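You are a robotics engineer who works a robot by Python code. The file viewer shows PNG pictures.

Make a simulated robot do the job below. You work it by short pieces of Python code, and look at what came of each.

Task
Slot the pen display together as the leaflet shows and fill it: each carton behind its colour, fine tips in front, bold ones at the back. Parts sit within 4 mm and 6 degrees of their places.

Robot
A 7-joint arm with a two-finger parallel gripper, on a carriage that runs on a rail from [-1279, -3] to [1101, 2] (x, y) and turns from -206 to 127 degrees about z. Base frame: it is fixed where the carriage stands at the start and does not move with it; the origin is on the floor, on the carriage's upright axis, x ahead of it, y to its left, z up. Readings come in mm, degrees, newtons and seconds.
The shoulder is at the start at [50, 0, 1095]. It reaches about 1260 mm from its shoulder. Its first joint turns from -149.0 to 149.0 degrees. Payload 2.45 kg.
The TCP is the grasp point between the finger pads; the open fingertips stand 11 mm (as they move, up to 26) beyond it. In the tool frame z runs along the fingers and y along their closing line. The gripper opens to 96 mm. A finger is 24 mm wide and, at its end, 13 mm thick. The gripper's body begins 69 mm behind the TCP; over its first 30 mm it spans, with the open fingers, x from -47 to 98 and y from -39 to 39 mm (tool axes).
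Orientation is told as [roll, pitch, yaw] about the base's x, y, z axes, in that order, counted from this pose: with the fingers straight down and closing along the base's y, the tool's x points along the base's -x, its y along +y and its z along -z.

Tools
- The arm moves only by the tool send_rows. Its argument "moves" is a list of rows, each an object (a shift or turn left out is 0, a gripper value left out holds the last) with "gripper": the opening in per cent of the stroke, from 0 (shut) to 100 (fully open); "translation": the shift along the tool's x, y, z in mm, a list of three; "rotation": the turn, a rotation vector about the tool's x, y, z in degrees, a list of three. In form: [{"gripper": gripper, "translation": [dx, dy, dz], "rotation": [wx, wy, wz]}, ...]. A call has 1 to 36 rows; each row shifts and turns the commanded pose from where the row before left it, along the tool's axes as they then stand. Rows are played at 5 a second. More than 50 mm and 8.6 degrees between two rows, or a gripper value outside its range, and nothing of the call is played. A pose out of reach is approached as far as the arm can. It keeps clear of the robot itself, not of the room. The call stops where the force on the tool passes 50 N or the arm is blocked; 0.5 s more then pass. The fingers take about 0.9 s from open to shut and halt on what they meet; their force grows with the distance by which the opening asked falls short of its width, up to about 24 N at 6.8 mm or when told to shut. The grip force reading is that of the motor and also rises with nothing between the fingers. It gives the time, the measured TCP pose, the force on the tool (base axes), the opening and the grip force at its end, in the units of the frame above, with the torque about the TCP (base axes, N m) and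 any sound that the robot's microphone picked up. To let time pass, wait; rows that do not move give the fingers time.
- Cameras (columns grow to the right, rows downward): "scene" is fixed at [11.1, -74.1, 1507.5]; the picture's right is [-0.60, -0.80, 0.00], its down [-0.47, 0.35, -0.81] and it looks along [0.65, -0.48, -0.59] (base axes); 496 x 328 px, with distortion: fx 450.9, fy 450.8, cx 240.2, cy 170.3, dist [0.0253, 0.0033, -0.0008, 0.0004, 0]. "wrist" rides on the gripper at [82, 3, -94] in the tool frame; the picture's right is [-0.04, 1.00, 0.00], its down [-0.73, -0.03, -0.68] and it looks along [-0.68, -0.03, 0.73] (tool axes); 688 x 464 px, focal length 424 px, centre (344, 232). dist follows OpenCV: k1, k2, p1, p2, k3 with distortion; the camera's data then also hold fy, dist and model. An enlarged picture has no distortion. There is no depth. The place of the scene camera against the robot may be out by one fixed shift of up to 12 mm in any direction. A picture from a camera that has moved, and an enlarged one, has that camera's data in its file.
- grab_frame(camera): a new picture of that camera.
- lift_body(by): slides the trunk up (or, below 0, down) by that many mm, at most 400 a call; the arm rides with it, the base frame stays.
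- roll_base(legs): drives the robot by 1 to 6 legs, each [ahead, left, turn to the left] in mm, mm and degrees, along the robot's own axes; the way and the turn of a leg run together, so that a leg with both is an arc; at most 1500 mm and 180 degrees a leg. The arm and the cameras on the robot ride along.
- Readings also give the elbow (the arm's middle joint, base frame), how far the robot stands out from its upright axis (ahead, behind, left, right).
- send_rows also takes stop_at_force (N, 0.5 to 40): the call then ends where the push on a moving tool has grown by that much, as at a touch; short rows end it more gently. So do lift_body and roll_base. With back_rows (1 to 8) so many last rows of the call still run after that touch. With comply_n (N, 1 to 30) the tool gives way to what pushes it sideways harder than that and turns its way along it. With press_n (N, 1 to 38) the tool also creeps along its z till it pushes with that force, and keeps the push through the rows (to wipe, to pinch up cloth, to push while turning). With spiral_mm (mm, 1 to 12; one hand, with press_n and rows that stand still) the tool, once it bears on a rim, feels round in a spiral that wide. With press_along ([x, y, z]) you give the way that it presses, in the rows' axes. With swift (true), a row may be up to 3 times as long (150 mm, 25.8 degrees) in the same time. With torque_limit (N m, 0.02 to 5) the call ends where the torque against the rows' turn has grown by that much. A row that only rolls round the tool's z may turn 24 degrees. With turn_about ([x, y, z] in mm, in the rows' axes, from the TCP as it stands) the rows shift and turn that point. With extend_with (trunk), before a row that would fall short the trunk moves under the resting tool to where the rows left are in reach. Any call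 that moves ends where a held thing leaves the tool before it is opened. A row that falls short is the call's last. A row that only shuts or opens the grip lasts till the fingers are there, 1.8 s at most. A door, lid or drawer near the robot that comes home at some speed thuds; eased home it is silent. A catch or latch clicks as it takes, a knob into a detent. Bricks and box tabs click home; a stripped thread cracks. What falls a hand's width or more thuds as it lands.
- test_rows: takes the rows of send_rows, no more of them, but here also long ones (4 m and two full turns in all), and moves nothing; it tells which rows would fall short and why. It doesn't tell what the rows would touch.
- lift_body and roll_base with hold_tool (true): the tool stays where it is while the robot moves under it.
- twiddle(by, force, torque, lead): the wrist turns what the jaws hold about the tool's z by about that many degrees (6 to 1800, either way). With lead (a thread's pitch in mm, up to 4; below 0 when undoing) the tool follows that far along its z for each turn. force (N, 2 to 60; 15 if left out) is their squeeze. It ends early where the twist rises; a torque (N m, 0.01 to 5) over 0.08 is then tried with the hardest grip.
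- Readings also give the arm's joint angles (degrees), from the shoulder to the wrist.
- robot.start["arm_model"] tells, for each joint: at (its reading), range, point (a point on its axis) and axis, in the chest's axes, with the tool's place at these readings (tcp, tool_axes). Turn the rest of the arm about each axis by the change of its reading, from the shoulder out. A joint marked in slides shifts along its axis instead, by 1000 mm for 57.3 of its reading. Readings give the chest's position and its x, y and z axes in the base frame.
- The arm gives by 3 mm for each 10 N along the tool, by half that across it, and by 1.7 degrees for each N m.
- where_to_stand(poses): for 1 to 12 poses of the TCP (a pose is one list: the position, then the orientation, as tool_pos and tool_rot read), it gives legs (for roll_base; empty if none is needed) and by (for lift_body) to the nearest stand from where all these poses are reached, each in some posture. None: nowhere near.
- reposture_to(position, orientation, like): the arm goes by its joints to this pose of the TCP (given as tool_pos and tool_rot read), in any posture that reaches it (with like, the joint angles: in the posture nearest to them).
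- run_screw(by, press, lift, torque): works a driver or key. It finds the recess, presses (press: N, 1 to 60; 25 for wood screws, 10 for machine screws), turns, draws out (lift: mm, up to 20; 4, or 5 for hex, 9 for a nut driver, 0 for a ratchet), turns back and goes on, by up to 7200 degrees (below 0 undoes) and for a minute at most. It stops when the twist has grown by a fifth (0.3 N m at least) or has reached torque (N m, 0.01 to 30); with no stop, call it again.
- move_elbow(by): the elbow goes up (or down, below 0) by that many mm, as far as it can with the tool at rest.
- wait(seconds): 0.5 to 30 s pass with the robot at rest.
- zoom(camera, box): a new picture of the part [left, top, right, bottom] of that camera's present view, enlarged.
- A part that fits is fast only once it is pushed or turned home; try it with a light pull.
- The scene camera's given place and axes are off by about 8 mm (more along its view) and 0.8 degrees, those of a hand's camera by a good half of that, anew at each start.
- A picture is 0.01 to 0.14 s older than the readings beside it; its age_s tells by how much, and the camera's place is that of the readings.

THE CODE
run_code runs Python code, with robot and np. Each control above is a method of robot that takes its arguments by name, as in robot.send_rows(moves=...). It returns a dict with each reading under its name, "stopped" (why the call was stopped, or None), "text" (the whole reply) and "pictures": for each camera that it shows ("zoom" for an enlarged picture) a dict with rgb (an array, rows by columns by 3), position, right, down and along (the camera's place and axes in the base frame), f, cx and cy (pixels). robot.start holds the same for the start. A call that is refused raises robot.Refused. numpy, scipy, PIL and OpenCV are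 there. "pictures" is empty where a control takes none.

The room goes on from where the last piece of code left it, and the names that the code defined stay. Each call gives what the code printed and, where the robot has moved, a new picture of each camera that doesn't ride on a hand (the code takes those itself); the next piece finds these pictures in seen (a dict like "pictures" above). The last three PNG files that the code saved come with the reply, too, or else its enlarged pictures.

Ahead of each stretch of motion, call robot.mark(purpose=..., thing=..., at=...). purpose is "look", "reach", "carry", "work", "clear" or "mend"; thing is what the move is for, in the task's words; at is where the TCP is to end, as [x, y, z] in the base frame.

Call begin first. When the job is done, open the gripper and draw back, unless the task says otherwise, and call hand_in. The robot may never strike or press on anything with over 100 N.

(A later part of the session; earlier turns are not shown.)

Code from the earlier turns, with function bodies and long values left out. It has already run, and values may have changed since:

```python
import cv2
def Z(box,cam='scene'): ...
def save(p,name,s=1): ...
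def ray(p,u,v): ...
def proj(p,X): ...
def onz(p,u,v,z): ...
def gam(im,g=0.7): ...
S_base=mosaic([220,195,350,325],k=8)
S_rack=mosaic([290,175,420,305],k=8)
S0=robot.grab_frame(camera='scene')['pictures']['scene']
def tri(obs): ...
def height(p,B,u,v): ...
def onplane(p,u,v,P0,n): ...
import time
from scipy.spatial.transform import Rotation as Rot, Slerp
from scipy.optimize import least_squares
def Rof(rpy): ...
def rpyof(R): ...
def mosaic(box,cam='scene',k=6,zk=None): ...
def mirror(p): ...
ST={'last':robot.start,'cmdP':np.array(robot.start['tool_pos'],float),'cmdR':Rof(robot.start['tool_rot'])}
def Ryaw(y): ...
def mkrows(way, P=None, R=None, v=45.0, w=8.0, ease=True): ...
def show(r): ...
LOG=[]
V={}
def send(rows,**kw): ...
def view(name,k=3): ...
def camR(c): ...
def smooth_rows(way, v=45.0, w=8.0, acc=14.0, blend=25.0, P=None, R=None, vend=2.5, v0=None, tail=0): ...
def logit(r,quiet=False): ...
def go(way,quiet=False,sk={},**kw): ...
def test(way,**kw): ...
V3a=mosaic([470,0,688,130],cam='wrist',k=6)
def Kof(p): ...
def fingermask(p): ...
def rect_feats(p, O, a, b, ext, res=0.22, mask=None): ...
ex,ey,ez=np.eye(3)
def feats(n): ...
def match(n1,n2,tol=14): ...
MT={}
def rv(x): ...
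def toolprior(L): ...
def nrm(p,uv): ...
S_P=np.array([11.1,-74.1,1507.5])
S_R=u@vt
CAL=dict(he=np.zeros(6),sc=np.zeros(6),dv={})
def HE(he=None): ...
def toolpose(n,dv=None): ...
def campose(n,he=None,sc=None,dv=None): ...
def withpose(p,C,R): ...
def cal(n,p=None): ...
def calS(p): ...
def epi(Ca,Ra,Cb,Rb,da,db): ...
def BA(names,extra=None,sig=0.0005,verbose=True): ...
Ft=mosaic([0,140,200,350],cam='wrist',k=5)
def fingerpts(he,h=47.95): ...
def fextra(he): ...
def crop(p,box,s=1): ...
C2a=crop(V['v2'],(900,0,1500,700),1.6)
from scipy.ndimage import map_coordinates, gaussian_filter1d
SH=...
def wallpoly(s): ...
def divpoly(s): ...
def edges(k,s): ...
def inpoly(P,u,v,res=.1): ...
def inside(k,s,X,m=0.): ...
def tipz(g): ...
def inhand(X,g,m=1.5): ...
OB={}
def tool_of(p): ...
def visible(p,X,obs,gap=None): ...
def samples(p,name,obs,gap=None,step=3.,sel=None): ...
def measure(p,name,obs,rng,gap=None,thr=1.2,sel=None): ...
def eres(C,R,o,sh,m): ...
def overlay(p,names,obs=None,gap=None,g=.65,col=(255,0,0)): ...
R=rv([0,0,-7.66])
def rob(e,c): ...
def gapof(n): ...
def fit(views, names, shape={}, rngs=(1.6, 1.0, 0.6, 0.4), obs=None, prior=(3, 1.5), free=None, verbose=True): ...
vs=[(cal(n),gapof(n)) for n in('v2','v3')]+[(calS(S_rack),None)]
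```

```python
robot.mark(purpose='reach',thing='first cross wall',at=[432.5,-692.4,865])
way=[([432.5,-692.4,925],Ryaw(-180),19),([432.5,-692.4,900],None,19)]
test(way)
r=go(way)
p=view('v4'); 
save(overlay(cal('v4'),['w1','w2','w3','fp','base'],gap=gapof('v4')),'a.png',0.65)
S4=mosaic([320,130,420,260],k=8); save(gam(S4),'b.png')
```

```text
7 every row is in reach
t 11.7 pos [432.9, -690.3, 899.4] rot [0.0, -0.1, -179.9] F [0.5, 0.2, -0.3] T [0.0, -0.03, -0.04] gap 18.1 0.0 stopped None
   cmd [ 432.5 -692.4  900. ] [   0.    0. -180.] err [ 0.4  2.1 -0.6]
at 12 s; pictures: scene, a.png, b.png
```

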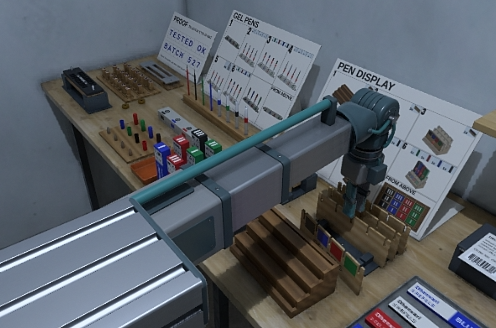

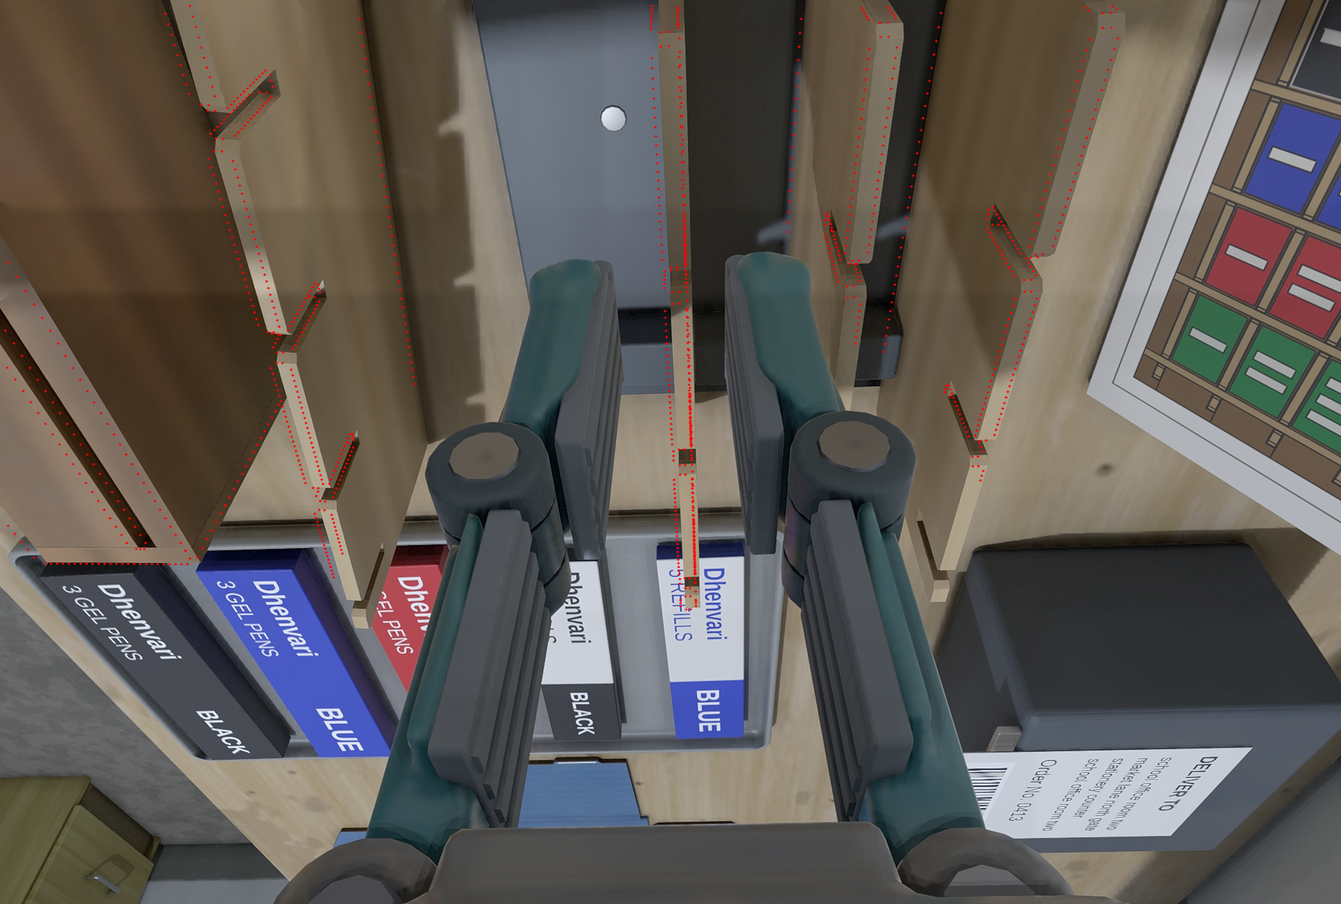

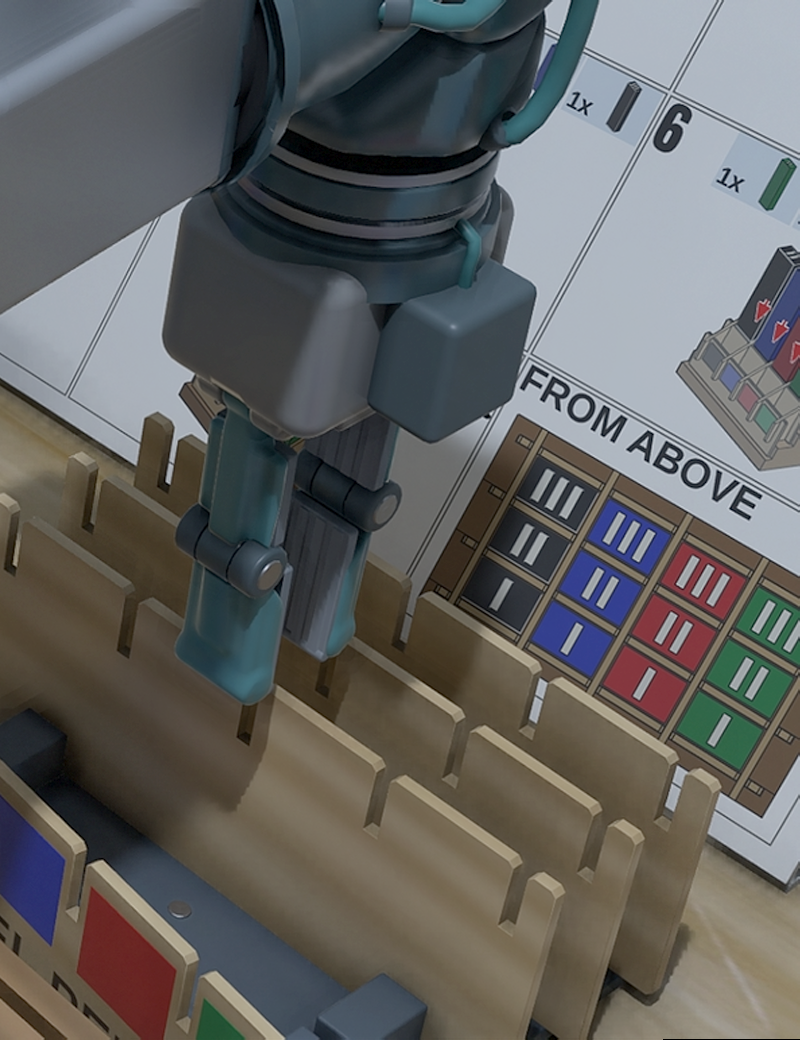

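```python
def fingermask(p,g=None):
    g=LOG[p['log']]['r']['finger_gap'] if g is None else g
    h,w=p['rgb'].shape[:2]; uu,vv=np.meshgrid(np.arange(0,w,12),np.arange(0,h,12)); t,M=HE()
    d=nrm(p,np.c_[uu.ravel(),vv.ravel()].astype(float))@M.T
    Y=t+d[:,None]*np.arange(45,175,2.)[None,:,None]
    m=inhand(Y,g,2.5).any(1).reshape(uu.shape)
    return cv2.resize(np.uint8(~m)*255,(w,h),interpolation=cv2.INTER_NEAREST)
feats('v4')
for a in ['v2','v3']: MT[a,'v4']=match(a,'v4')
MT['v4','s']=match('v4','s')
print({k:len(m) for k,m in MT.items()})
BA(['v1','v2','v3','v4'],extra=fextra)
def JBA(names,sv,objs,shape,known={},rngs=(1.2,.6,.4),seen_in=None,obs=None):
    obs=obs or OB
    prs=[(a,b,nrm(V[a],np.array([x[0] for x in m])),nrm(V[b],np.array([x[1] for x in m]))) for (a,b),m in MT.items() if len(m)>=8 and a in names+['s'] and b in names+['s']]
    keys=[(k,q) for k in shape for q in shape[k]]; nv=12+6*len(names); no=nv+6*len(objs)
    start={n:(obs[n]['P'].copy(),obs[n]['R'].copy()) for n in objs}; s0=np.array([SH[k][q] for k,q in keys])
    x=np.r_[CAL['he'],CAL['sc'],np.concatenate([CAL['dv'].get(n,np.zeros(6)) for n in names]),np.zeros(6*len(objs)+len(keys))]
    base={n:toolpose(n,np.zeros(6)) for n in names}
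    def setx(x):
        CAL['he'],CAL['sc']=x[:6].copy(),x[6:12].copy(); t,M=HE(); cp={'s':(S_P+x[6:9],rv(x[9:12])@S_R)}
        for i,n in enumerate(names):
            d=x[12+6*i:18+6*i].copy(); CAL['dv'][n]=d; R=rv(d[3:])@base[n][1]; cp[n]=(base[n][0]+d[:3]+R@t,R@M)
        for i,n in enumerate(objs): obs[n]['P']=start[n][0]+x[nv+6*i:nv+6*i+3]; obs[n]['R']=rv(x[nv+6*i+3:nv+6*i+6])@start[n][1]
        for j,(k,q) in enumerate(keys): SH[k][q]=float(s0[j]+x[no+j]*(.01 if q=='sl' else 1))
        return cp
    for rng in rngs:
        cp=setx(x); ms=[]
        for n,p,g in [(n,V[n],gapof(n)) for n in names]+[('s',p,None) for p in sv]:
            if 'g' not in p: p['g']=(255*(p['rgb']/255.)**.6).astype(np.float32)
            q=withpose(p,*cp[n])
            for o in objs:
                if seen_in and n in seen_in and o not in seen_in[n]: continue
                m=measure(q,o,obs,rng,g)
                if len(m[0])>10: ms.append((n,o,m))
        def res(x,raw=False):
            cp=setx(x); e=np.concatenate([eres(*cp[n],obs[o],SH[obs[o]['k']],m)*(.5 if n=='s' else 1) for n,o,m in ms])
            if raw: return e
            out=[rob(e,rng/4)/.25]
            for a,b,da,db in prs: out.append(rob(epi(*cp[a],*cp[b],da,db)/.0004,1.5)*min(1,np.sqrt(120/len(da))))
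            d=x[12:nv].reshape(-1,6)
            out+=[x[:3]/3,x[3:6]/.4,x[6:9]/8,x[9:12]/.8,(d[:,:3]/.45).ravel(),(d[:,3:]/.07).ravel(),fextra(x[:6]),x[nv:]/5]
            out.append(np.array([(SH[k][q]-v)/sg for (k,q),(v,sg) in known.items()]))
            out.append(obs['base']['R'][2,:2]/.0003 if 'base' in objs else [])
            return np.concatenate(out)
        s=least_squares(res,x,max_nfev=8); x=s.x; e=res(x,True)
    sd=np.sqrt(np.diag(np.linalg.inv(s.jac.T@s.jac)))
    print('n',len(e),'med',np.median(abs(e)).round(3));print('he',CAL['he'],sd[:6]);print('sc',CAL['sc'])
    for n in names:
        L=LOG[V[n]['log']];P1,R1,P2,R2=toolprior(L);P,R=toolpose(n)
        print(n,'dv',CAL['dv'][n],'| read',P1-P,'cam',P2-P,'true-cmd',P-L['cmdP'], rpyof(R))
    for n in objs: print(' ',n,obs[n]['P'],Rot.from_matrix(obs[n]['R']).as_euler('xyz',degrees=True))
    for k in shape: print(' ',k,{q:round(v,3) for q,v in SH[k].items()})
t0=time.time()
shp={'base':['Lh','Gh','g0','p','gw','D','h'],'wall':['Lh','t','H','sp','sw','sd']}
JBA(['v1','v2','v3','v4'],[S_base,S_rack],['base','w1','w2','w3','fp'],shp,seen_in={'v1':[]})
print(time.time()-t0)
F4=mosaic([250,115,440,300],cam='wrist',k=6); save(gam(F4,.6),'a.png')
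```

```text
{('v1', 'v2'): 216, ('v1', 'v3'): 3, ('v1', 's'): 413, ('v2', 'v3'): 327, ('v2', 's'): 390, ('v3', 's'): 171, ('v2', 'v4'): 182, ('v3', 'v4'): 326, ('v4', 's'): 50}
he [-2.42  0.29  0.77  0.   -0.45  0.1 ] +- [0.49 0.16 2.05 0.04 0.06 0.07]
sc [-15.7   11.76   4.57   0.07   0.15  -0.12] +- [1.59 1.42 2.55 0.07 0.08 0.1 ]
v1 dv [-0.04 -0.02 -0.14 -0.03 -0.05 -0.04] | read [0.08 0.11 0.  ] cam [ 0.01 -0.07  0.27] cmd [ 0.38  1.51 -1.9 ] [ -0.02  -0.13 -90.14]
v2 dv [-0.06  0.16  0.14 -0.02  0.05 -0.05] | read [-0.27  0.68 -0.4 ] cam [ 0.38 -1.    0.13] cmd [-2.97  0.08  4.  ] [  -0.06    0.1  -125.16]
v3 dv [ 0.59 -0.63 -0.84  0.05  0.12  0.07] | read [-0.1   1.28  0.57] cam [-1.08 -0.02  1.1 ] cmd [0.1  0.28 0.57] [  -0.25   -0.23 -170.14]
v4 dv [-0.44  0.46  0.82  0.03 -0.16  0.04] | read [ 0.76  1.14 -0.83] cam [ 0.12 -2.05 -0.82] cmd [ 0.36 -0.96 -0.23] [  -0.02    0.04 -179.86]
[('v1', 'v2', 216, 0.13), ('v1', 's', 413, 0.08), ('v2', 'v3', 327, 0.14), ('v2', 's', 390, 0.06), ('v3', 's', 171, 0.07), ('v2', 'v4', 182, 0.17), ('v3', 'v4', 326, 0.76), ('v4', 's', 50, 0.26)]
n 6323 med 0.034
he [-1.94  0.37  0.54  0.01 -0.6   0.14] [0.44 0.14 1.52 0.03 0.04 0.06]
sc [-16.13  11.84   5.32   0.04   0.16  -0.07]
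v1 dv [-0.05 -0.01 -0.31  0.03 -0.03 -0.03] | read [0.09 0.1  0.18] cam [ 0.02 -0.08  0.44] true-cmd [-0.39 -1.5   1.72] [ -0.03  -0.08 -90.12]
v2 dv [-0.15  0.28  0.3   0.02  0.01 -0.02] | read [-0.18  0.56 -0.56] cam [ 0.47 -1.12 -0.03] true-cmd [ 2.88  0.04 -3.84] [  -0.05    0.16 -125.14]
v3 dv [ 0.29 -0.53 -0.28  0.04  0.    0.08] | read [0.2  1.18 0.02] cam [-0.78 -0.12  0.55] true-cmd [-0.4  -0.18 -0.02] [  -0.22   -0.12 -170.13]
v4 dv [-0.01  0.24  0.3   0.03  0.07 -0.04] | read [ 0.34  1.35 -0.3 ] cam [-0.31 -1.84 -0.29] true-cmd [ 0.06  0.75 -0.3 ] [  -0.02   -0.19 -179.94]
  base [ 464.23 -460.52  799.16] [-0.01 -0.   -2.77]
  w1 [ 431.88 -693.2   862.88] [-0.03 -0.03  0.02]
  w2 [ 431.9  -725.14  862.88] [-0.01 -0.02  0.02]
  w3 [ 431.91 -757.09  862.84] [-0.01  0.    0.02]
  fp [ 416.93 -612.54  857.  ] [ 0.01 -0.02 -7.69]
  base {'Lh': 106.219, 'Gh': 100.301, 'g0': -10.978, 'p': 30.42, 'gw': 4.585, 'D': 113.179, 'h': 19.968, 'H0': 20.0}
  wall {'Lh': 99.762, 't': 3.977, 'H': 77.707, 'sp': 44.401, 'sw': 4.652, 'sd': 22.026, 'c': 1.5}
59.48188853263855
at 12 s; pictures: a.png
```

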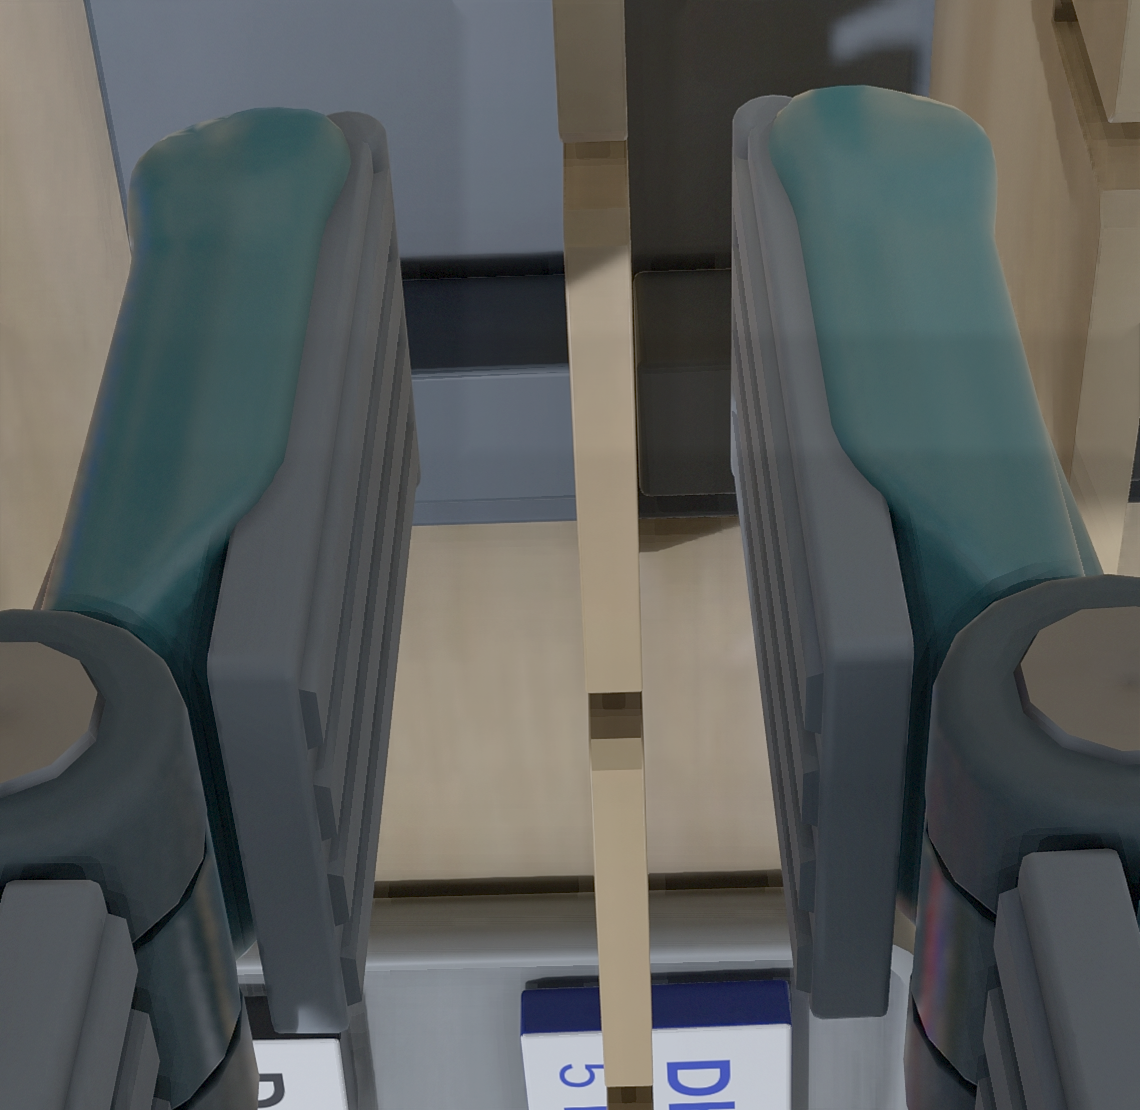

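```python
def intool(p):
    t,M=HE(); return withpose(p,t,M)
q=intool(F4)
for uv,x in [((316,692),10.23),((806,676),10.23),((329,787),4.7),((804,772),4.7)]: print(onplane(q,*uv,np.array([x,0,0]),ex))
for uv,x in [((360,112),11.5),((762,96),11.5),((130,190),10.),((996,165),10.)]: print('tip',onplane(q,*uv,np.array([x,0,0]),ex))
qo=intool(Ft)
for uv,x in [((872,129),11.5),((645,215),10)]: print('open tip',onplane(qo,*uv,np.array([x,0,0]),ex))
q=intool(V['v4']);k=1/.65
for uv,x in [((483*k,455*k),16),((853*k,443*k),16),((427*k,470*k),13),((914*k,458*k),13)]: print('knuckle',onplane(q,*uv,np.array([x,0,0]),ex))
def locate(n,objs,rngs=(2.,1.,.5),verbose=True,obs=None,ps=1.):
    obs=obs or OB; p=V[n]; g=gapof(n); x=CAL['dv'].get(n,np.zeros(6)).copy(); P0,R0_=toolpose(n,np.zeros(6)); t,M=HE()
    if 'g' not in p: p['g']=(255*(p['rgb']/255.)**.6).astype(np.float32)
    def cp(x): R=rv(x[3:])@R0_; return P0+x[:3]+R@t,R@M
    for rng in rngs:
        q=withpose(p,*cp(x)); ms=[(o,measure(q,o,obs,rng,g)) for o in objs]; ms=[m for m in ms if len(m[1][0])]
        def res(x,raw=False):
            C,R=cp(x); e=np.concatenate([eres(C,R,obs[o],SH[obs[o]['k']],m) for o,m in ms])
            return e if raw else np.r_[rob(e,rng/4)/.25,x[:3]/.6/ps,x[3:]/.08/ps]
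        s=least_squares(res,x); x=s.x; e=res(x,True)
    CAL['dv'][n]=x; P,R=toolpose(n); L=LOG[p['log']]; sd=np.sqrt(np.diag(np.linalg.inv(s.jac.T@s.jac)))
    if verbose: print(n,'n',len(e),'med',np.median(abs(e)).round(3),'dv',x,'sd',sd,'\n   tool',P,rpyof(R),'true-cmd',P-L['cmdP'],Rot.from_matrix(R@L['cmdR'].T).as_rotvec(degrees=True))
    return P,R
locate('v4',['base','w1','w2','w3','fp'])
```

```text
[ 10.23  -9.85 -17.53]
[ 10.23   9.95 -17.47]
[  4.7   -9.91 -17.47]
[  4.7   10.   -17.41]
tip [ 11.5  -10.45  25.63]
tip [11.5  10.62 25.75]
tip [ 10.   -22.28  21.25]
tip [10.   22.28 20.64]
open tip [ 11.5  -49.16  10.32]
open tip [ 10.   -61.06   4.68]
knuckle [ 16.   -21.02 -24.19]
knuckle [ 16.    21.04 -24.07]
knuckle [ 13.   -28.41 -23.28]
knuckle [ 13.    28.43 -23.71]
v4 n 566 med 0.032 dv [ 0.07  0.27  0.25  0.    0.09 -0.04] sd [0.05 0.03 0.05 0.02 0.04 0.02] 
   tool [ 432.64 -691.62  899.66] [   0.01   -0.21 -179.94] true-cmd [ 0.14  0.78 -0.34] [-0.01  0.21  0.06]
at 12 s; pictures: none, as the robot has not moved
```

```python
def tipz(g): return 25.8-15.3*((max(g,18)-18)/78)**2.1
def inhand(X,g,m=1.5):
    x,y,z=abs(X[...,0]),abs(X[...,1]),X[...,2]; t=tipz(g); h=g/2+.8
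    o=(x<12+m)&(y>h-.5)&(y<h+13+m)&(z<t+m)&(z>t-47)
    o|=(x<16+m)&((y-h-11.5)**2+(z-t+49)**2<(8+m)**2)
    a=np.array([h+9,t-49]);b=np.array([24,-75.]);d=b-a;tt=np.clip(((y-a[0])*d[0]+(z-a[1])*d[1])/(d@d),0,1)
    o|=(x<13+m)&((y-a[0]-tt*d[0])**2+(z-a[1]-tt*d[1])**2<(9+m)**2)
    o|=(x<27)&(y<42)&(z<-62)
    return o
r=go([([431.8,-693.7,865],None)],v=15)
p=view('v5'); locate('v5',['base','w1','w2','w3','fp'])
save(overlay(cal('v5'),['w1','w2','w3','fp','base'],gap=gapof('v5')),'a.png',0.6)
```

```text
t 12.7 pos [432.9, -693.8, 864.7] rot [-0.1, -0.1, -179.9] F [0.4, -0.8, -0.4] T [-0.01, 0.03, -0.01] gap 18.2 0.0 stopped None
   cmd [ 431.8 -693.7  865. ] [   0.    0. -180.] err [ 1.1 -0.1 -0.3]
v5 n 667 med 0.038 dv [-0.15  0.43  0.46 -0.01  0.06 -0.01] sd [0.04 0.02 0.04 0.02 0.04 0.02] 
   tool [ 431.93 -694.1   865.55] [  -0.01   -0.24 -179.94] true-cmd [ 0.13 -0.4   0.55] [0.01 0.24 0.06]
at 13 s; pictures: scene, a.png
```

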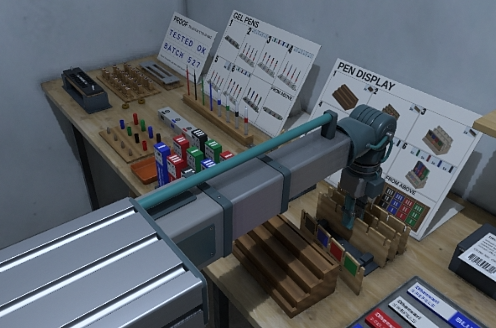

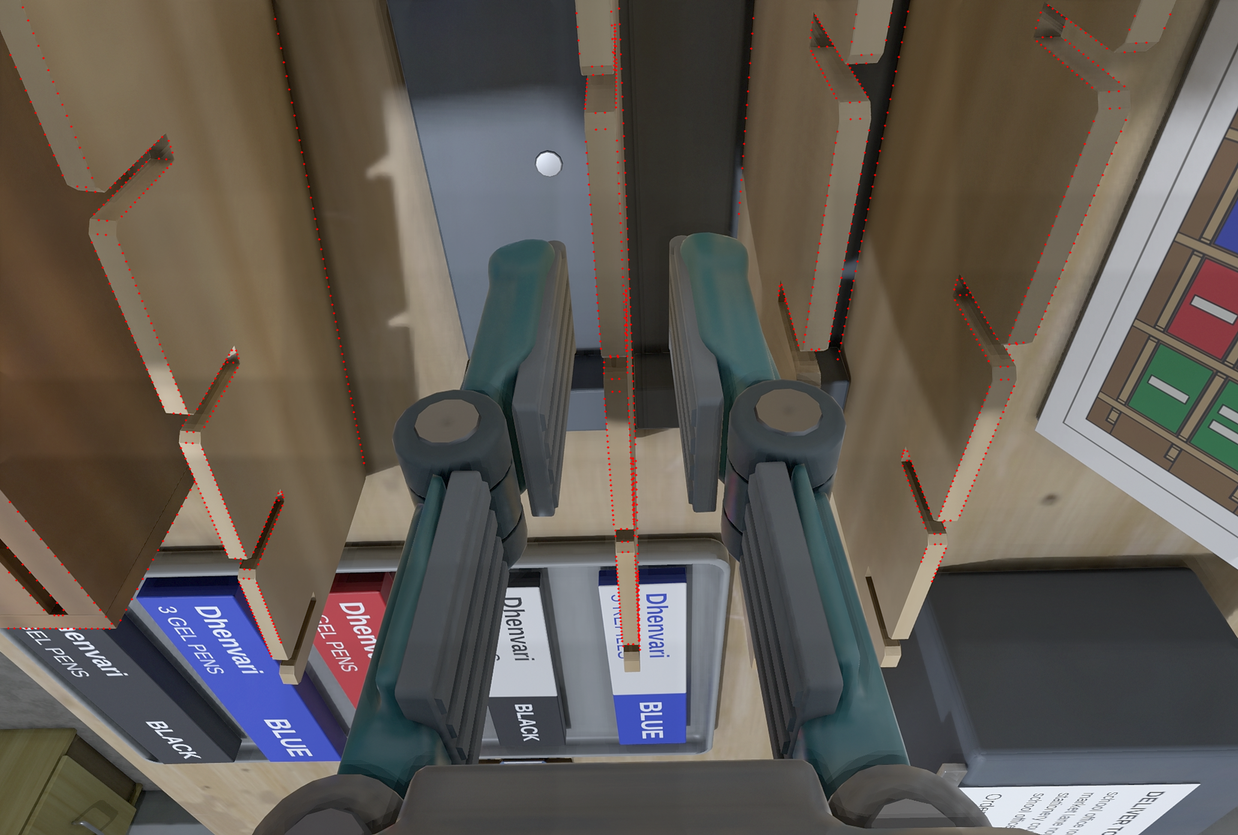

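```python
def grip(g,n=1,shift=None,**kw):
    rows=[{'gripper':float(g)} for _ in range(n)]
    if shift is not None:
        rows=[{'translation':[float(x) for x in ST['cmdR'].T@np.array(shift,float)]}]+rows; ST['cmdP']=ST['cmdP']+shift
    r=send(rows,**kw); logit(r); return r
r=grip(0,shift=[0,.7,0])
p=view('v6'); locate('v6',['base','w2','w3','fp'])
OB['w1_rack']=dict(OB['w1']); 
w1r=OB.pop('w1_rack')
fit([(cal('v6'),gapof('v6')),(calS(mosaic([305,175,410,275],k=6)),None)],['w1'])
save(overlay(cal('v6'),['w1','w2','w3','fp','base'],gap=gapof('v6')),'a.png',0.6)
```

```text
t 13.6 pos [431.2, -692.5, 864.9] rot [0.0, -0.1, -179.9] F [0.1, 0.3, 0.8] T [-0.01, -0.02, 0.0] gap 4.3 21.7 stopped None
   cmd [ 431.8 -693.   865. ] [   0.    0. -180.] err [-0.6  0.5 -0.1]
v6 n 537 med 0.026 dv [ 0.88  0.34 -0.36 -0.04  0.06 -0.03] sd [0.04 0.03 0.04 0.02 0.04 0.02] 
   tool [ 431.75 -692.84  865.35] [   0.02   -0.22 -179.94] true-cmd [-0.05  0.16  0.35] [-0.02  0.22  0.06]
n 483 med 0.035
  w1 [ 431.76 -692.69  862.95] [-0.24 -0.07  0.04] sd [0.06 0.04 0.07 0.07 0.07 0.04] moved [-0.12  0.51  0.07 -0.21 -0.04  0.02]
at 14 s; pictures: scene, a.png
```

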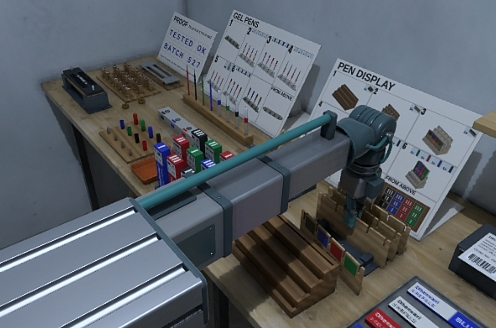

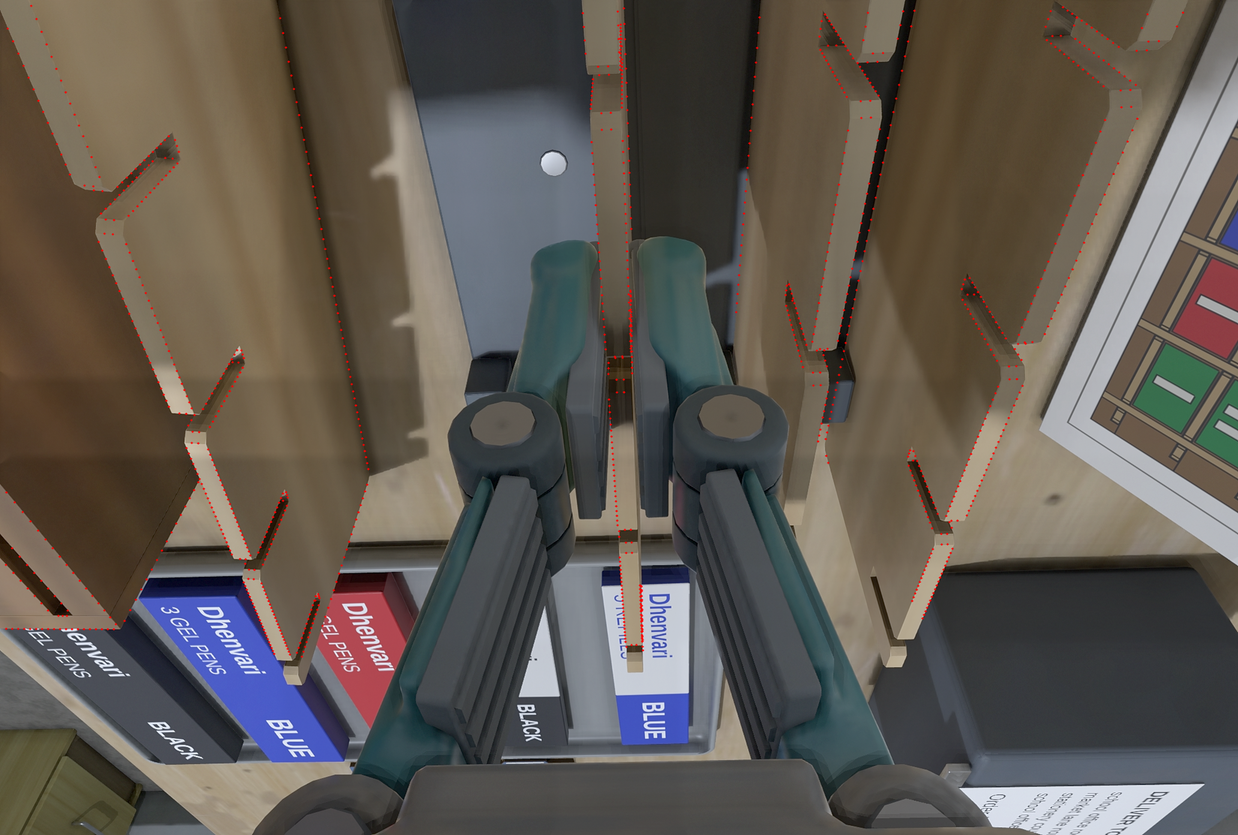

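```python
def visible(p,X,obs,gap=None):
    C=p['position'];d=C-X;L=np.linalg.norm(d,axis=1);d/=L[:,None]
    ts=np.r_[np.arange(.8,20,.6),np.arange(20,260,1.2)]
    Y=X[:,None]+d[:,None]*np.minimum(ts[None],L[:,None]-5)[...,None]; ok=np.ones(len(X),bool)
    for o in obs.values():
        i=np.where(ok)[0]; ok[i]=~inside(o['k'],SH[o['k']],(Y[i]-o['P'])@o['R']).any(1)
    if gap is not None:
        P,R=tool_of(p); i=np.where(ok)[0]; ok[i]=~inhand((Y[i]-P)@R,gap).any(1)
    if 'arm' in p:
        P,R,g=p['arm']; i=np.where(ok)[0]; ok[i]=~inhand((Y[i]-P)@R,g,3).any(1)
        i=np.where(ok)[0]; Y=X[i,None]+d[i,None]*np.arange(10,600,5.)[None,:,None]; T=(Y-P)@R
        o=(T[...,2]<-58)&(T[...,2]>-290)&((np.hypot(T[...,0],T[...,1])<56)|((T[...,0]>0)&(T[...,0]<100)&(abs(T[...,1])<40)&(T[...,2]>-130)))
        a=P-216*R[:,2];b=np.array([381.5,1,1095.]);dd=b-a;tt=np.clip((Y-a)@dd/(dd@dd),0,1)
        o|=np.linalg.norm(Y-a-tt[...,None]*dd,axis=-1)<62+35*tt
        ok[i]=~o.any(1)
    return ok
def sview(box,k=6):
    p=calS(mosaic(box,k=k)); r=ST['last']; p['arm']=(np.array(r['tool_pos']),Rof(r['tool_rot']),r['finger_gap']); return p
def sbox(X,m=14):
    uv=proj(calS(S0|{'cx':240.2,'cy':170.3}),np.array(X)); lo=uv.min(0)-m;hi=uv.max(0)+m
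    return [max(0,int(lo[0])),max(0,int(lo[1])),min(496,int(hi[0])),min(328,int(hi[1]))]
def obox(n,m=8): o=OB[n]; return sbox((edges(o['k'],SH[o['k']]).reshape(-1,3))@o['R'].T+o['P'],m)
def setheld(name,n):
    P,R=toolpose(n); o=OB[name]; ST['held']=(name,R.T@(o['P']-P),R.T@o['R'])
    print('in hand',ST['held'][1],Rot.from_matrix(ST['held'][2]).as_euler('xyz',degrees=True))
def moveheld(P,R):
    name,t,M=ST['held']; OB[name]['P']=P+R@t; OB[name]['R']=R@M
def toolfor(Po,Ro):
    name,t,M=ST['held']; R=Ro@M.T; return Po-R@t,R
def wallgoal(i,dz=0,dy=0,dx=0):
    b=OB['base'];s=SH['base']
    return b['P']+b['R']@np.array([dx,s['g0']-i*s['p']+dy,i*s['h']+SH['wall']['H']+dz]),b['R']
def rel(name,ref='base'):
    o,b=OB[name],OB[ref]; return b['R'].T@(o['P']-b['P']),Rot.from_matrix(b['R'].T@o['R']).as_euler('xyz',degrees=True)
setheld('w1','v6')
Rerr=toolpose('v6')[1]@ST['cmdR'].T   # steady turn of the true hand against its aim
Pg,Rg=toolfor(*wallgoal(1,dz=4,dy=2.5)); Rg=Rerr.T@Rg
print(Pg,rpyof(Rg))
robot.mark(purpose='carry',thing='first cross wall',at=[float(x) for x in toolfor(*wallgoal(1,dz=-14))[0]])
P0=ST['cmdP']
way=[([P0[0],P0[1],890],None,None,14),([P0[0],P0[1],962],None),([Pg[0],Pg[1]+2,962],Rg),([Pg[0],Pg[1]+1,Pg[2]+20],Rg,None,25),(Pg,Rg,None,10)]
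test(way,blend=20)
r=go(way,blend=20)
```

```text
in hand [ 0.02 -0.15  2.39] [179.77   0.29   0.02]
[ 462.32 -499.52  903.23] [ -0.25  -0.06 177.19]
14 every row is in reach
t 16.9 pos [461.8, -499.2, 901.8] rot [-0.6, -0.1, 177.2] F [-0.2, -0.3, -0.1] T [0.02, 0.0, 0.02] gap 4.3 21.8 stopped None
   cmd [ 462.32 -499.52  903.23] [ -0.25  -0.06 177.19] err [-0.52  0.32 -1.43]
at 17 s; pictures: scene
```

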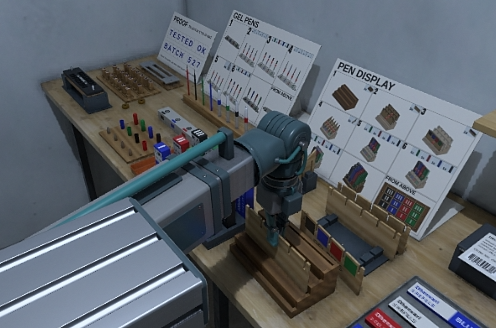

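```python
def check(n,static,ref='base',scene=True,pr=(1.,.6),show_=True,rng0=2.):
    view(n); name=ST['held'][0]
    moveheld(*toolpose(n)); locate(n,static,rngs=(rng0,1.,.5)); moveheld(*toolpose(n))
    vs=[(cal(n),gapof(n))]
    if scene:
        ST['sv']=sview(obox(name,14)); vs.append((ST['sv'],None))
    fit(vs,[name],prior=pr,rngs=(1.2,.7,.4)); setheld(name,n)
    print('rel',*rel(name,ref))
    if show_:
        save(overlay(cal(n),static+[name],gap=gapof(n)),'a.png',0.6)
        if scene: save(overlay(ST['sv'],static+[name]),'b.png',min(1.5,1000/ST['sv']['rgb'].shape[0]))
check('v7',['base','fp','w2','w3'])
print('groove',SH['base']['g0']-SH['base']['p'],SH['base']['h']+SH['wall']['H'])
```

```text
v7 n 379 med 0.032 dv [ 0.08  0.1   1.15 -0.08  0.08 -0.07] sd [0.12 0.06 0.07 0.04 0.05 0.03] 
   tool [ 461.87 -499.66  902.55] [ -0.46  -0.22 177.15] true-cmd [-0.45 -0.14 -0.68] [ 0.22  0.15 -0.04]
n 362 med 0.029
  w1 [ 462.13 -499.4   900.4 ] [-0.   -0.02 -2.89] sd [0.07 0.04 0.1  0.06 0.09 0.04] moved [ 0.23  0.1   0.25 -0.23  0.06 -0.02]
in hand [ 0.25 -0.26  2.14] [179.54   0.24   0.04]
rel [ -0.21 -38.95 101.24] [ 0.   -0.01 -0.12]
groove -41.39876153505171 97.67414516079751
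at 17 s; pictures: a.png, b.png
```

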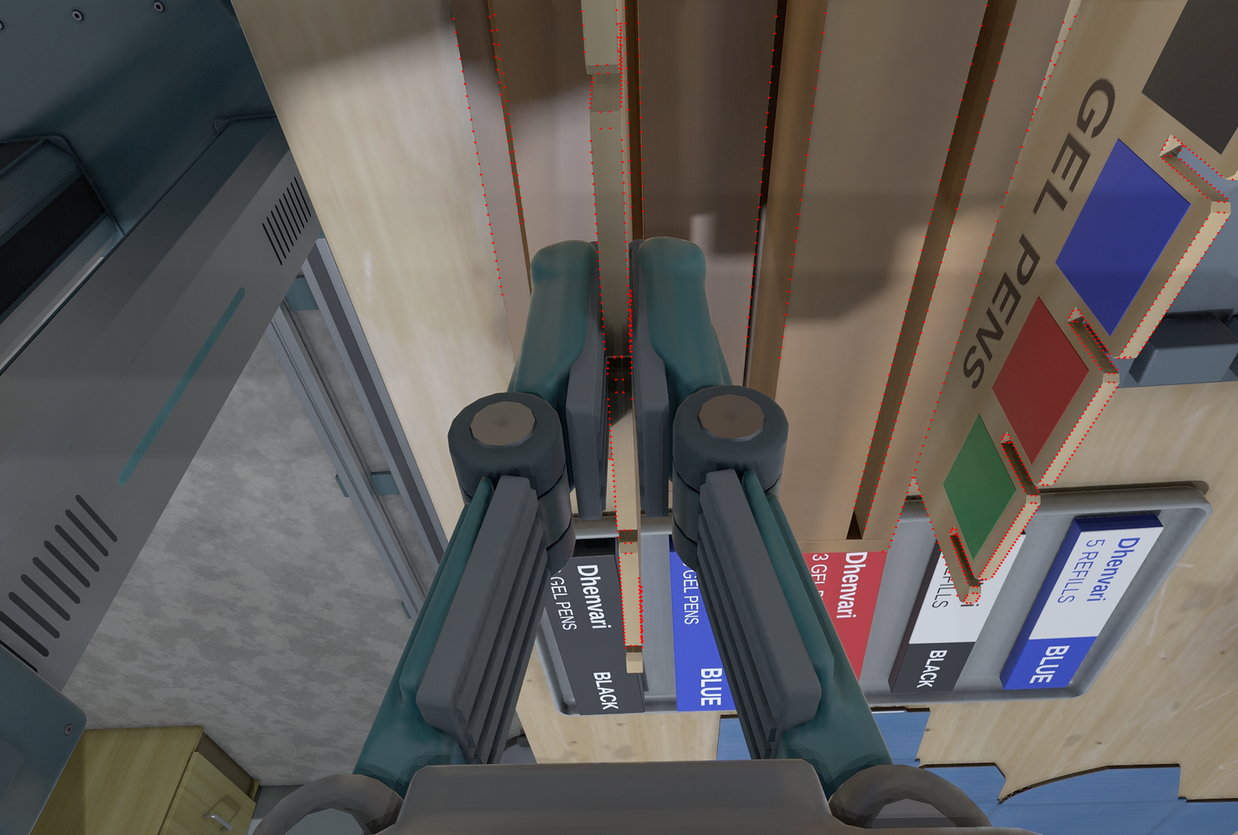

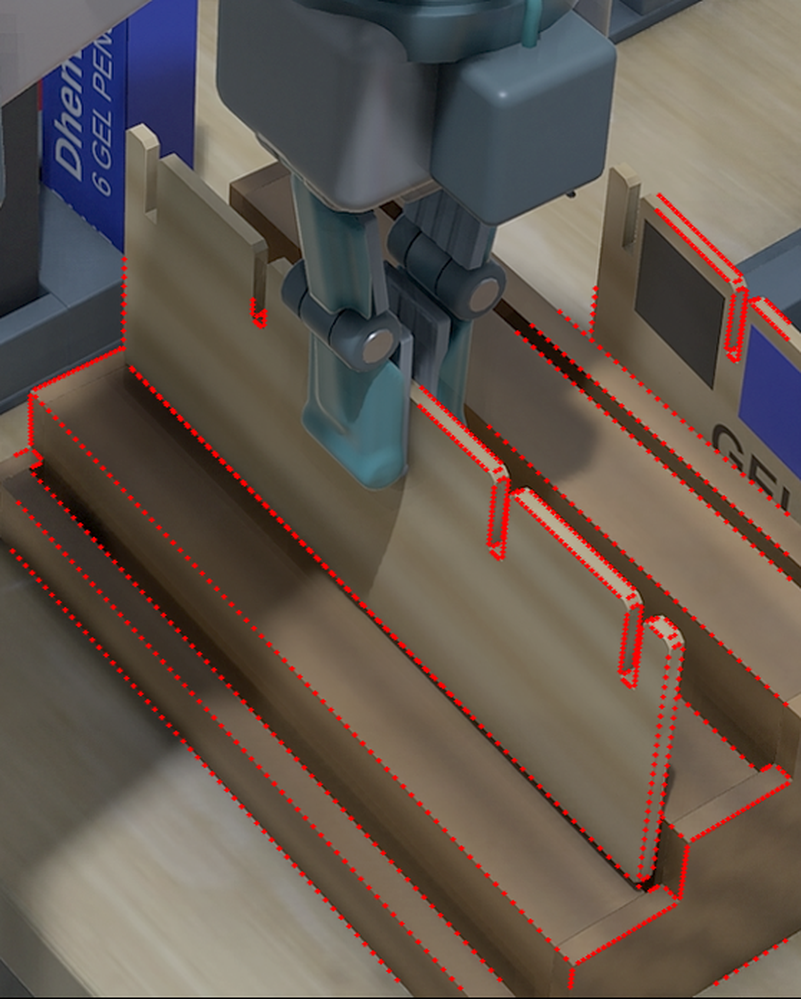

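```python
def aim(Po,Ro,n):
    # aim for the tool that brings the held part to Po,Ro, judged from view n
    P,R=toolpose(n); Pg,Rg=toolfor(Po,Ro); L=LOG[V[n]['log']]
    return L['cmdP']+(Pg-P),Rg@R.T@L['cmdR']
Pc,Rc=aim(*wallgoal(1,dz=2,dy=-.15),'v7')
r=go([(Pc,Rc)],v=3)
check('v8',['base','fp','w2','w3'],rng0=1.5)
```

```text
t 17.5 pos [461.7, -501.2, 900.8] rot [-0.6, -0.2, 177.3] F [-0.2, 0.7, -0.6] T [0.04, 0.0, 0.06] gap 4.3 21.2 stopped None
   cmd [ 462.41 -502.13  901.66] [ -0.25  -0.08 177.31] err [-0.71  0.93 -0.86]
v8 n 386 med 0.035 dv [ 0.9   0.04  0.27 -0.07  0.04 -0.06] sd [0.12 0.06 0.07 0.04 0.04 0.03] 
   tool [ 462.37 -502.36  901.29] [ -0.48  -0.22 177.19] true-cmd [-0.04 -0.23 -0.37] [ 0.24  0.13 -0.12]
n 361 med 0.035
  w1 [ 462.63 -502.09  899.1 ] [ 0.15 -0.07 -2.87] sd [0.07 0.04 0.1  0.07 0.09 0.04] moved [ 0.01  0.01 -0.05  0.14 -0.06 -0.03]
in hand [ 0.26 -0.26  2.19] [179.67   0.29   0.07]
rel [  0.42 -41.61  99.94] [ 0.15 -0.07 -0.11]
at 17 s; pictures: scene, a.png, b.png
```

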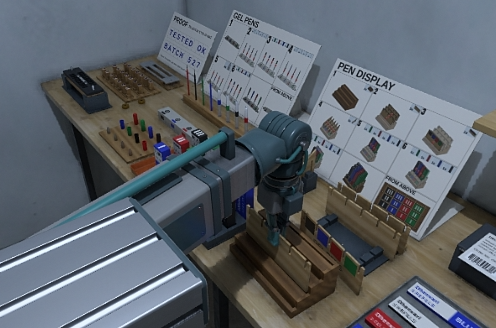

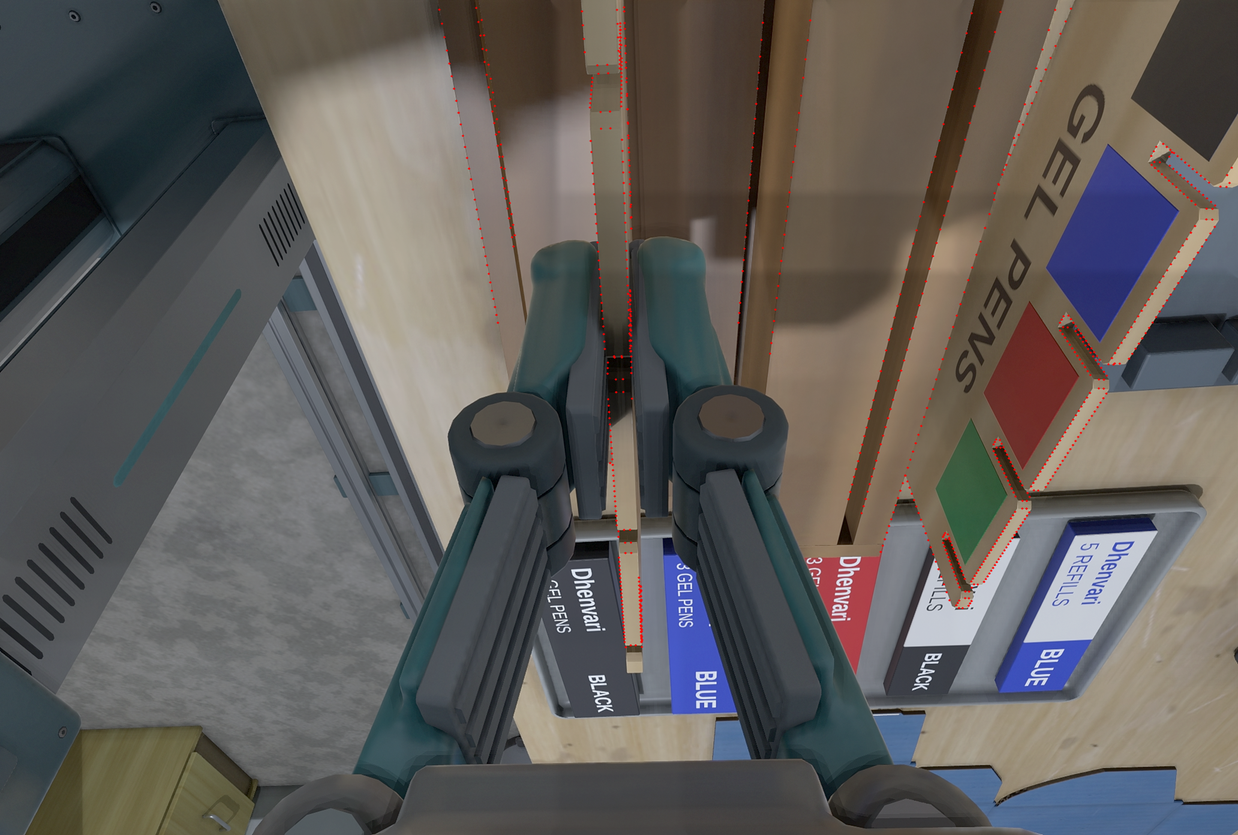

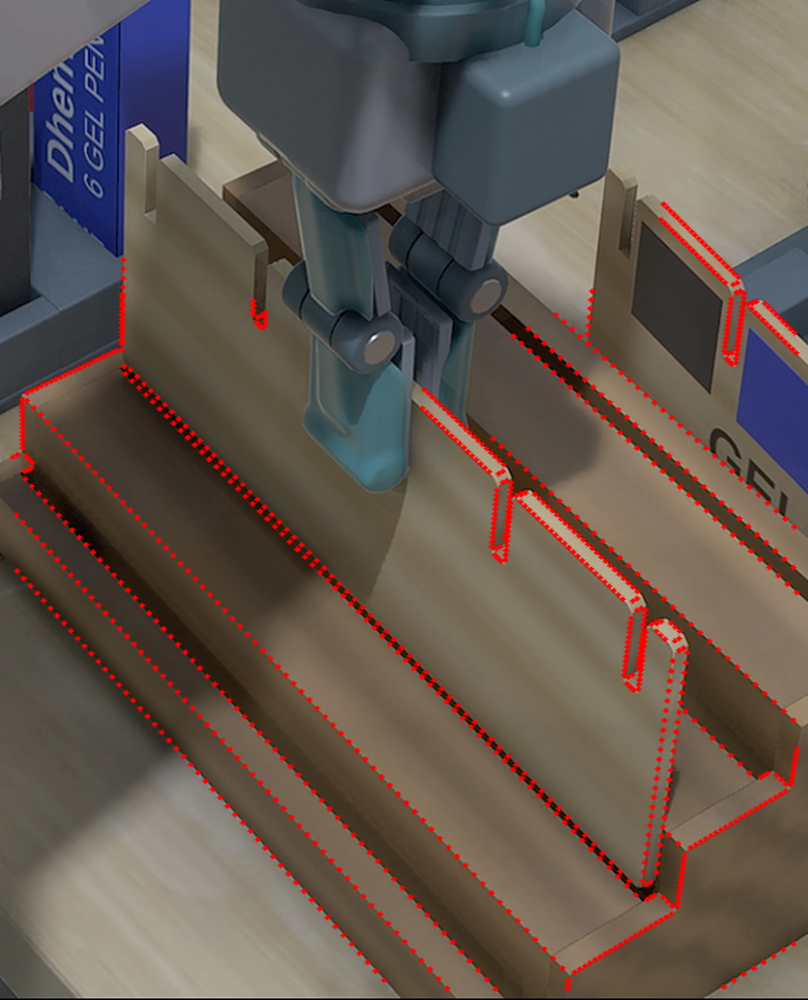

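```python
def push(d,step=3.,F=7,pre=None,**kw):
    # straight, guarded move by the base-frame vector d
    d=np.array(d,float); n=int(np.ceil(np.linalg.norm(d)/step)); R=ST['cmdR']
    rows=[{'translation':[float(x) for x in R.T@(d/n)]} for _ in range(n)]
    if pre is not None: rows[0]['translation']=[float(x) for x in R.T@(d/n+pre)]; d=d+pre
    r=send(rows,stop_at_force=F,**kw)
    if r['stopped']: ST['cmdP']=np.array(r['tool_pos'],float); ST['unsure']=True
    else: ST['cmdP']=ST['cmdP']+d
    logit(r); return r
r=push([0,0,-22],pre=np.array([-.3,0,0]))
print(r['text'])
check('v9',['base','fp','w2','w3'])
```

```text
t 19.9 pos [460.9, -500.4, 883.2] rot [-0.6, -0.2, 177.3] F [-1.0, 0.2, -0.2] T [0.01, -0.05, 0.06] gap 4.3 21.7 stopped stopped in row 8: the force on the tool changed by as much as was asked; the commanded pose now lies on the row's line, as far along as the tool got
   cmd [ 460.9 -500.4  883.2] [ -0.25  -0.08 177.31] err [0. 0. 0.]
clock: 19.9
tool_pos: [460.9, -500.4, 883.2]
tool_rot: [-0.6, -0.2, 177.3]
force: [-1.0, 0.2, -0.2]
wrist_torque: [0.01, -0.05, 0.06]
finger_gap: 4.3
finger_force: 21.7
joint angles: [81.4, 90.5, 0.5, 2.4, -0.1, -91.0, 101.8]
elbow: [445.4, -403.9, 1099.4]
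joints allow a turn about the tool's z of: [70.0, -270.0]
trunk travel left (down, up): [-600.0, 110.0]
robot x, y, heading: [330.2, -0.4, 0.2]
stands out: [981.0, 1821.0, 244.0, 547.0]
chest position: [331.7, 1.0, 1095.1]
chest axes: [[1.0, 0.0082, 0.0], [-0.0082, 1.0, 0.0], [0.0, 0.0, 1.0]]
stopped in row 8: the force on the tool changed by as much as was asked; the commanded pose now lies on the row's line, as far along as the tool got
v9 n 335 med 0.032 dv [ 0.18 -0.32  0.2  -0.08  0.   -0.07] sd [0.14 0.05 0.07 0.04 0.05 0.03] 
   tool [ 461.52 -501.83  883.32] [ -0.42  -0.21 177.18] true-cmd [ 0.62 -1.43  0.12] [ 0.18  0.13 -0.14]
n 286 med 0.035
  w1 [ 461.65 -501.59  880.96] [ 0.36  0.08 -2.8 ] sd [0.09 0.04 0.14 0.23 0.13 0.04] moved [-0.14 -0.03 -0.17  0.27  0.14  0.1 ]
in hand [ 0.13 -0.23  2.36] [179.93   0.13  -0.03]
rel [ -0.59 -41.15  81.8 ] [ 0.36  0.08 -0.03]
at 20 s; pictures: scene, a.png, b.png
```

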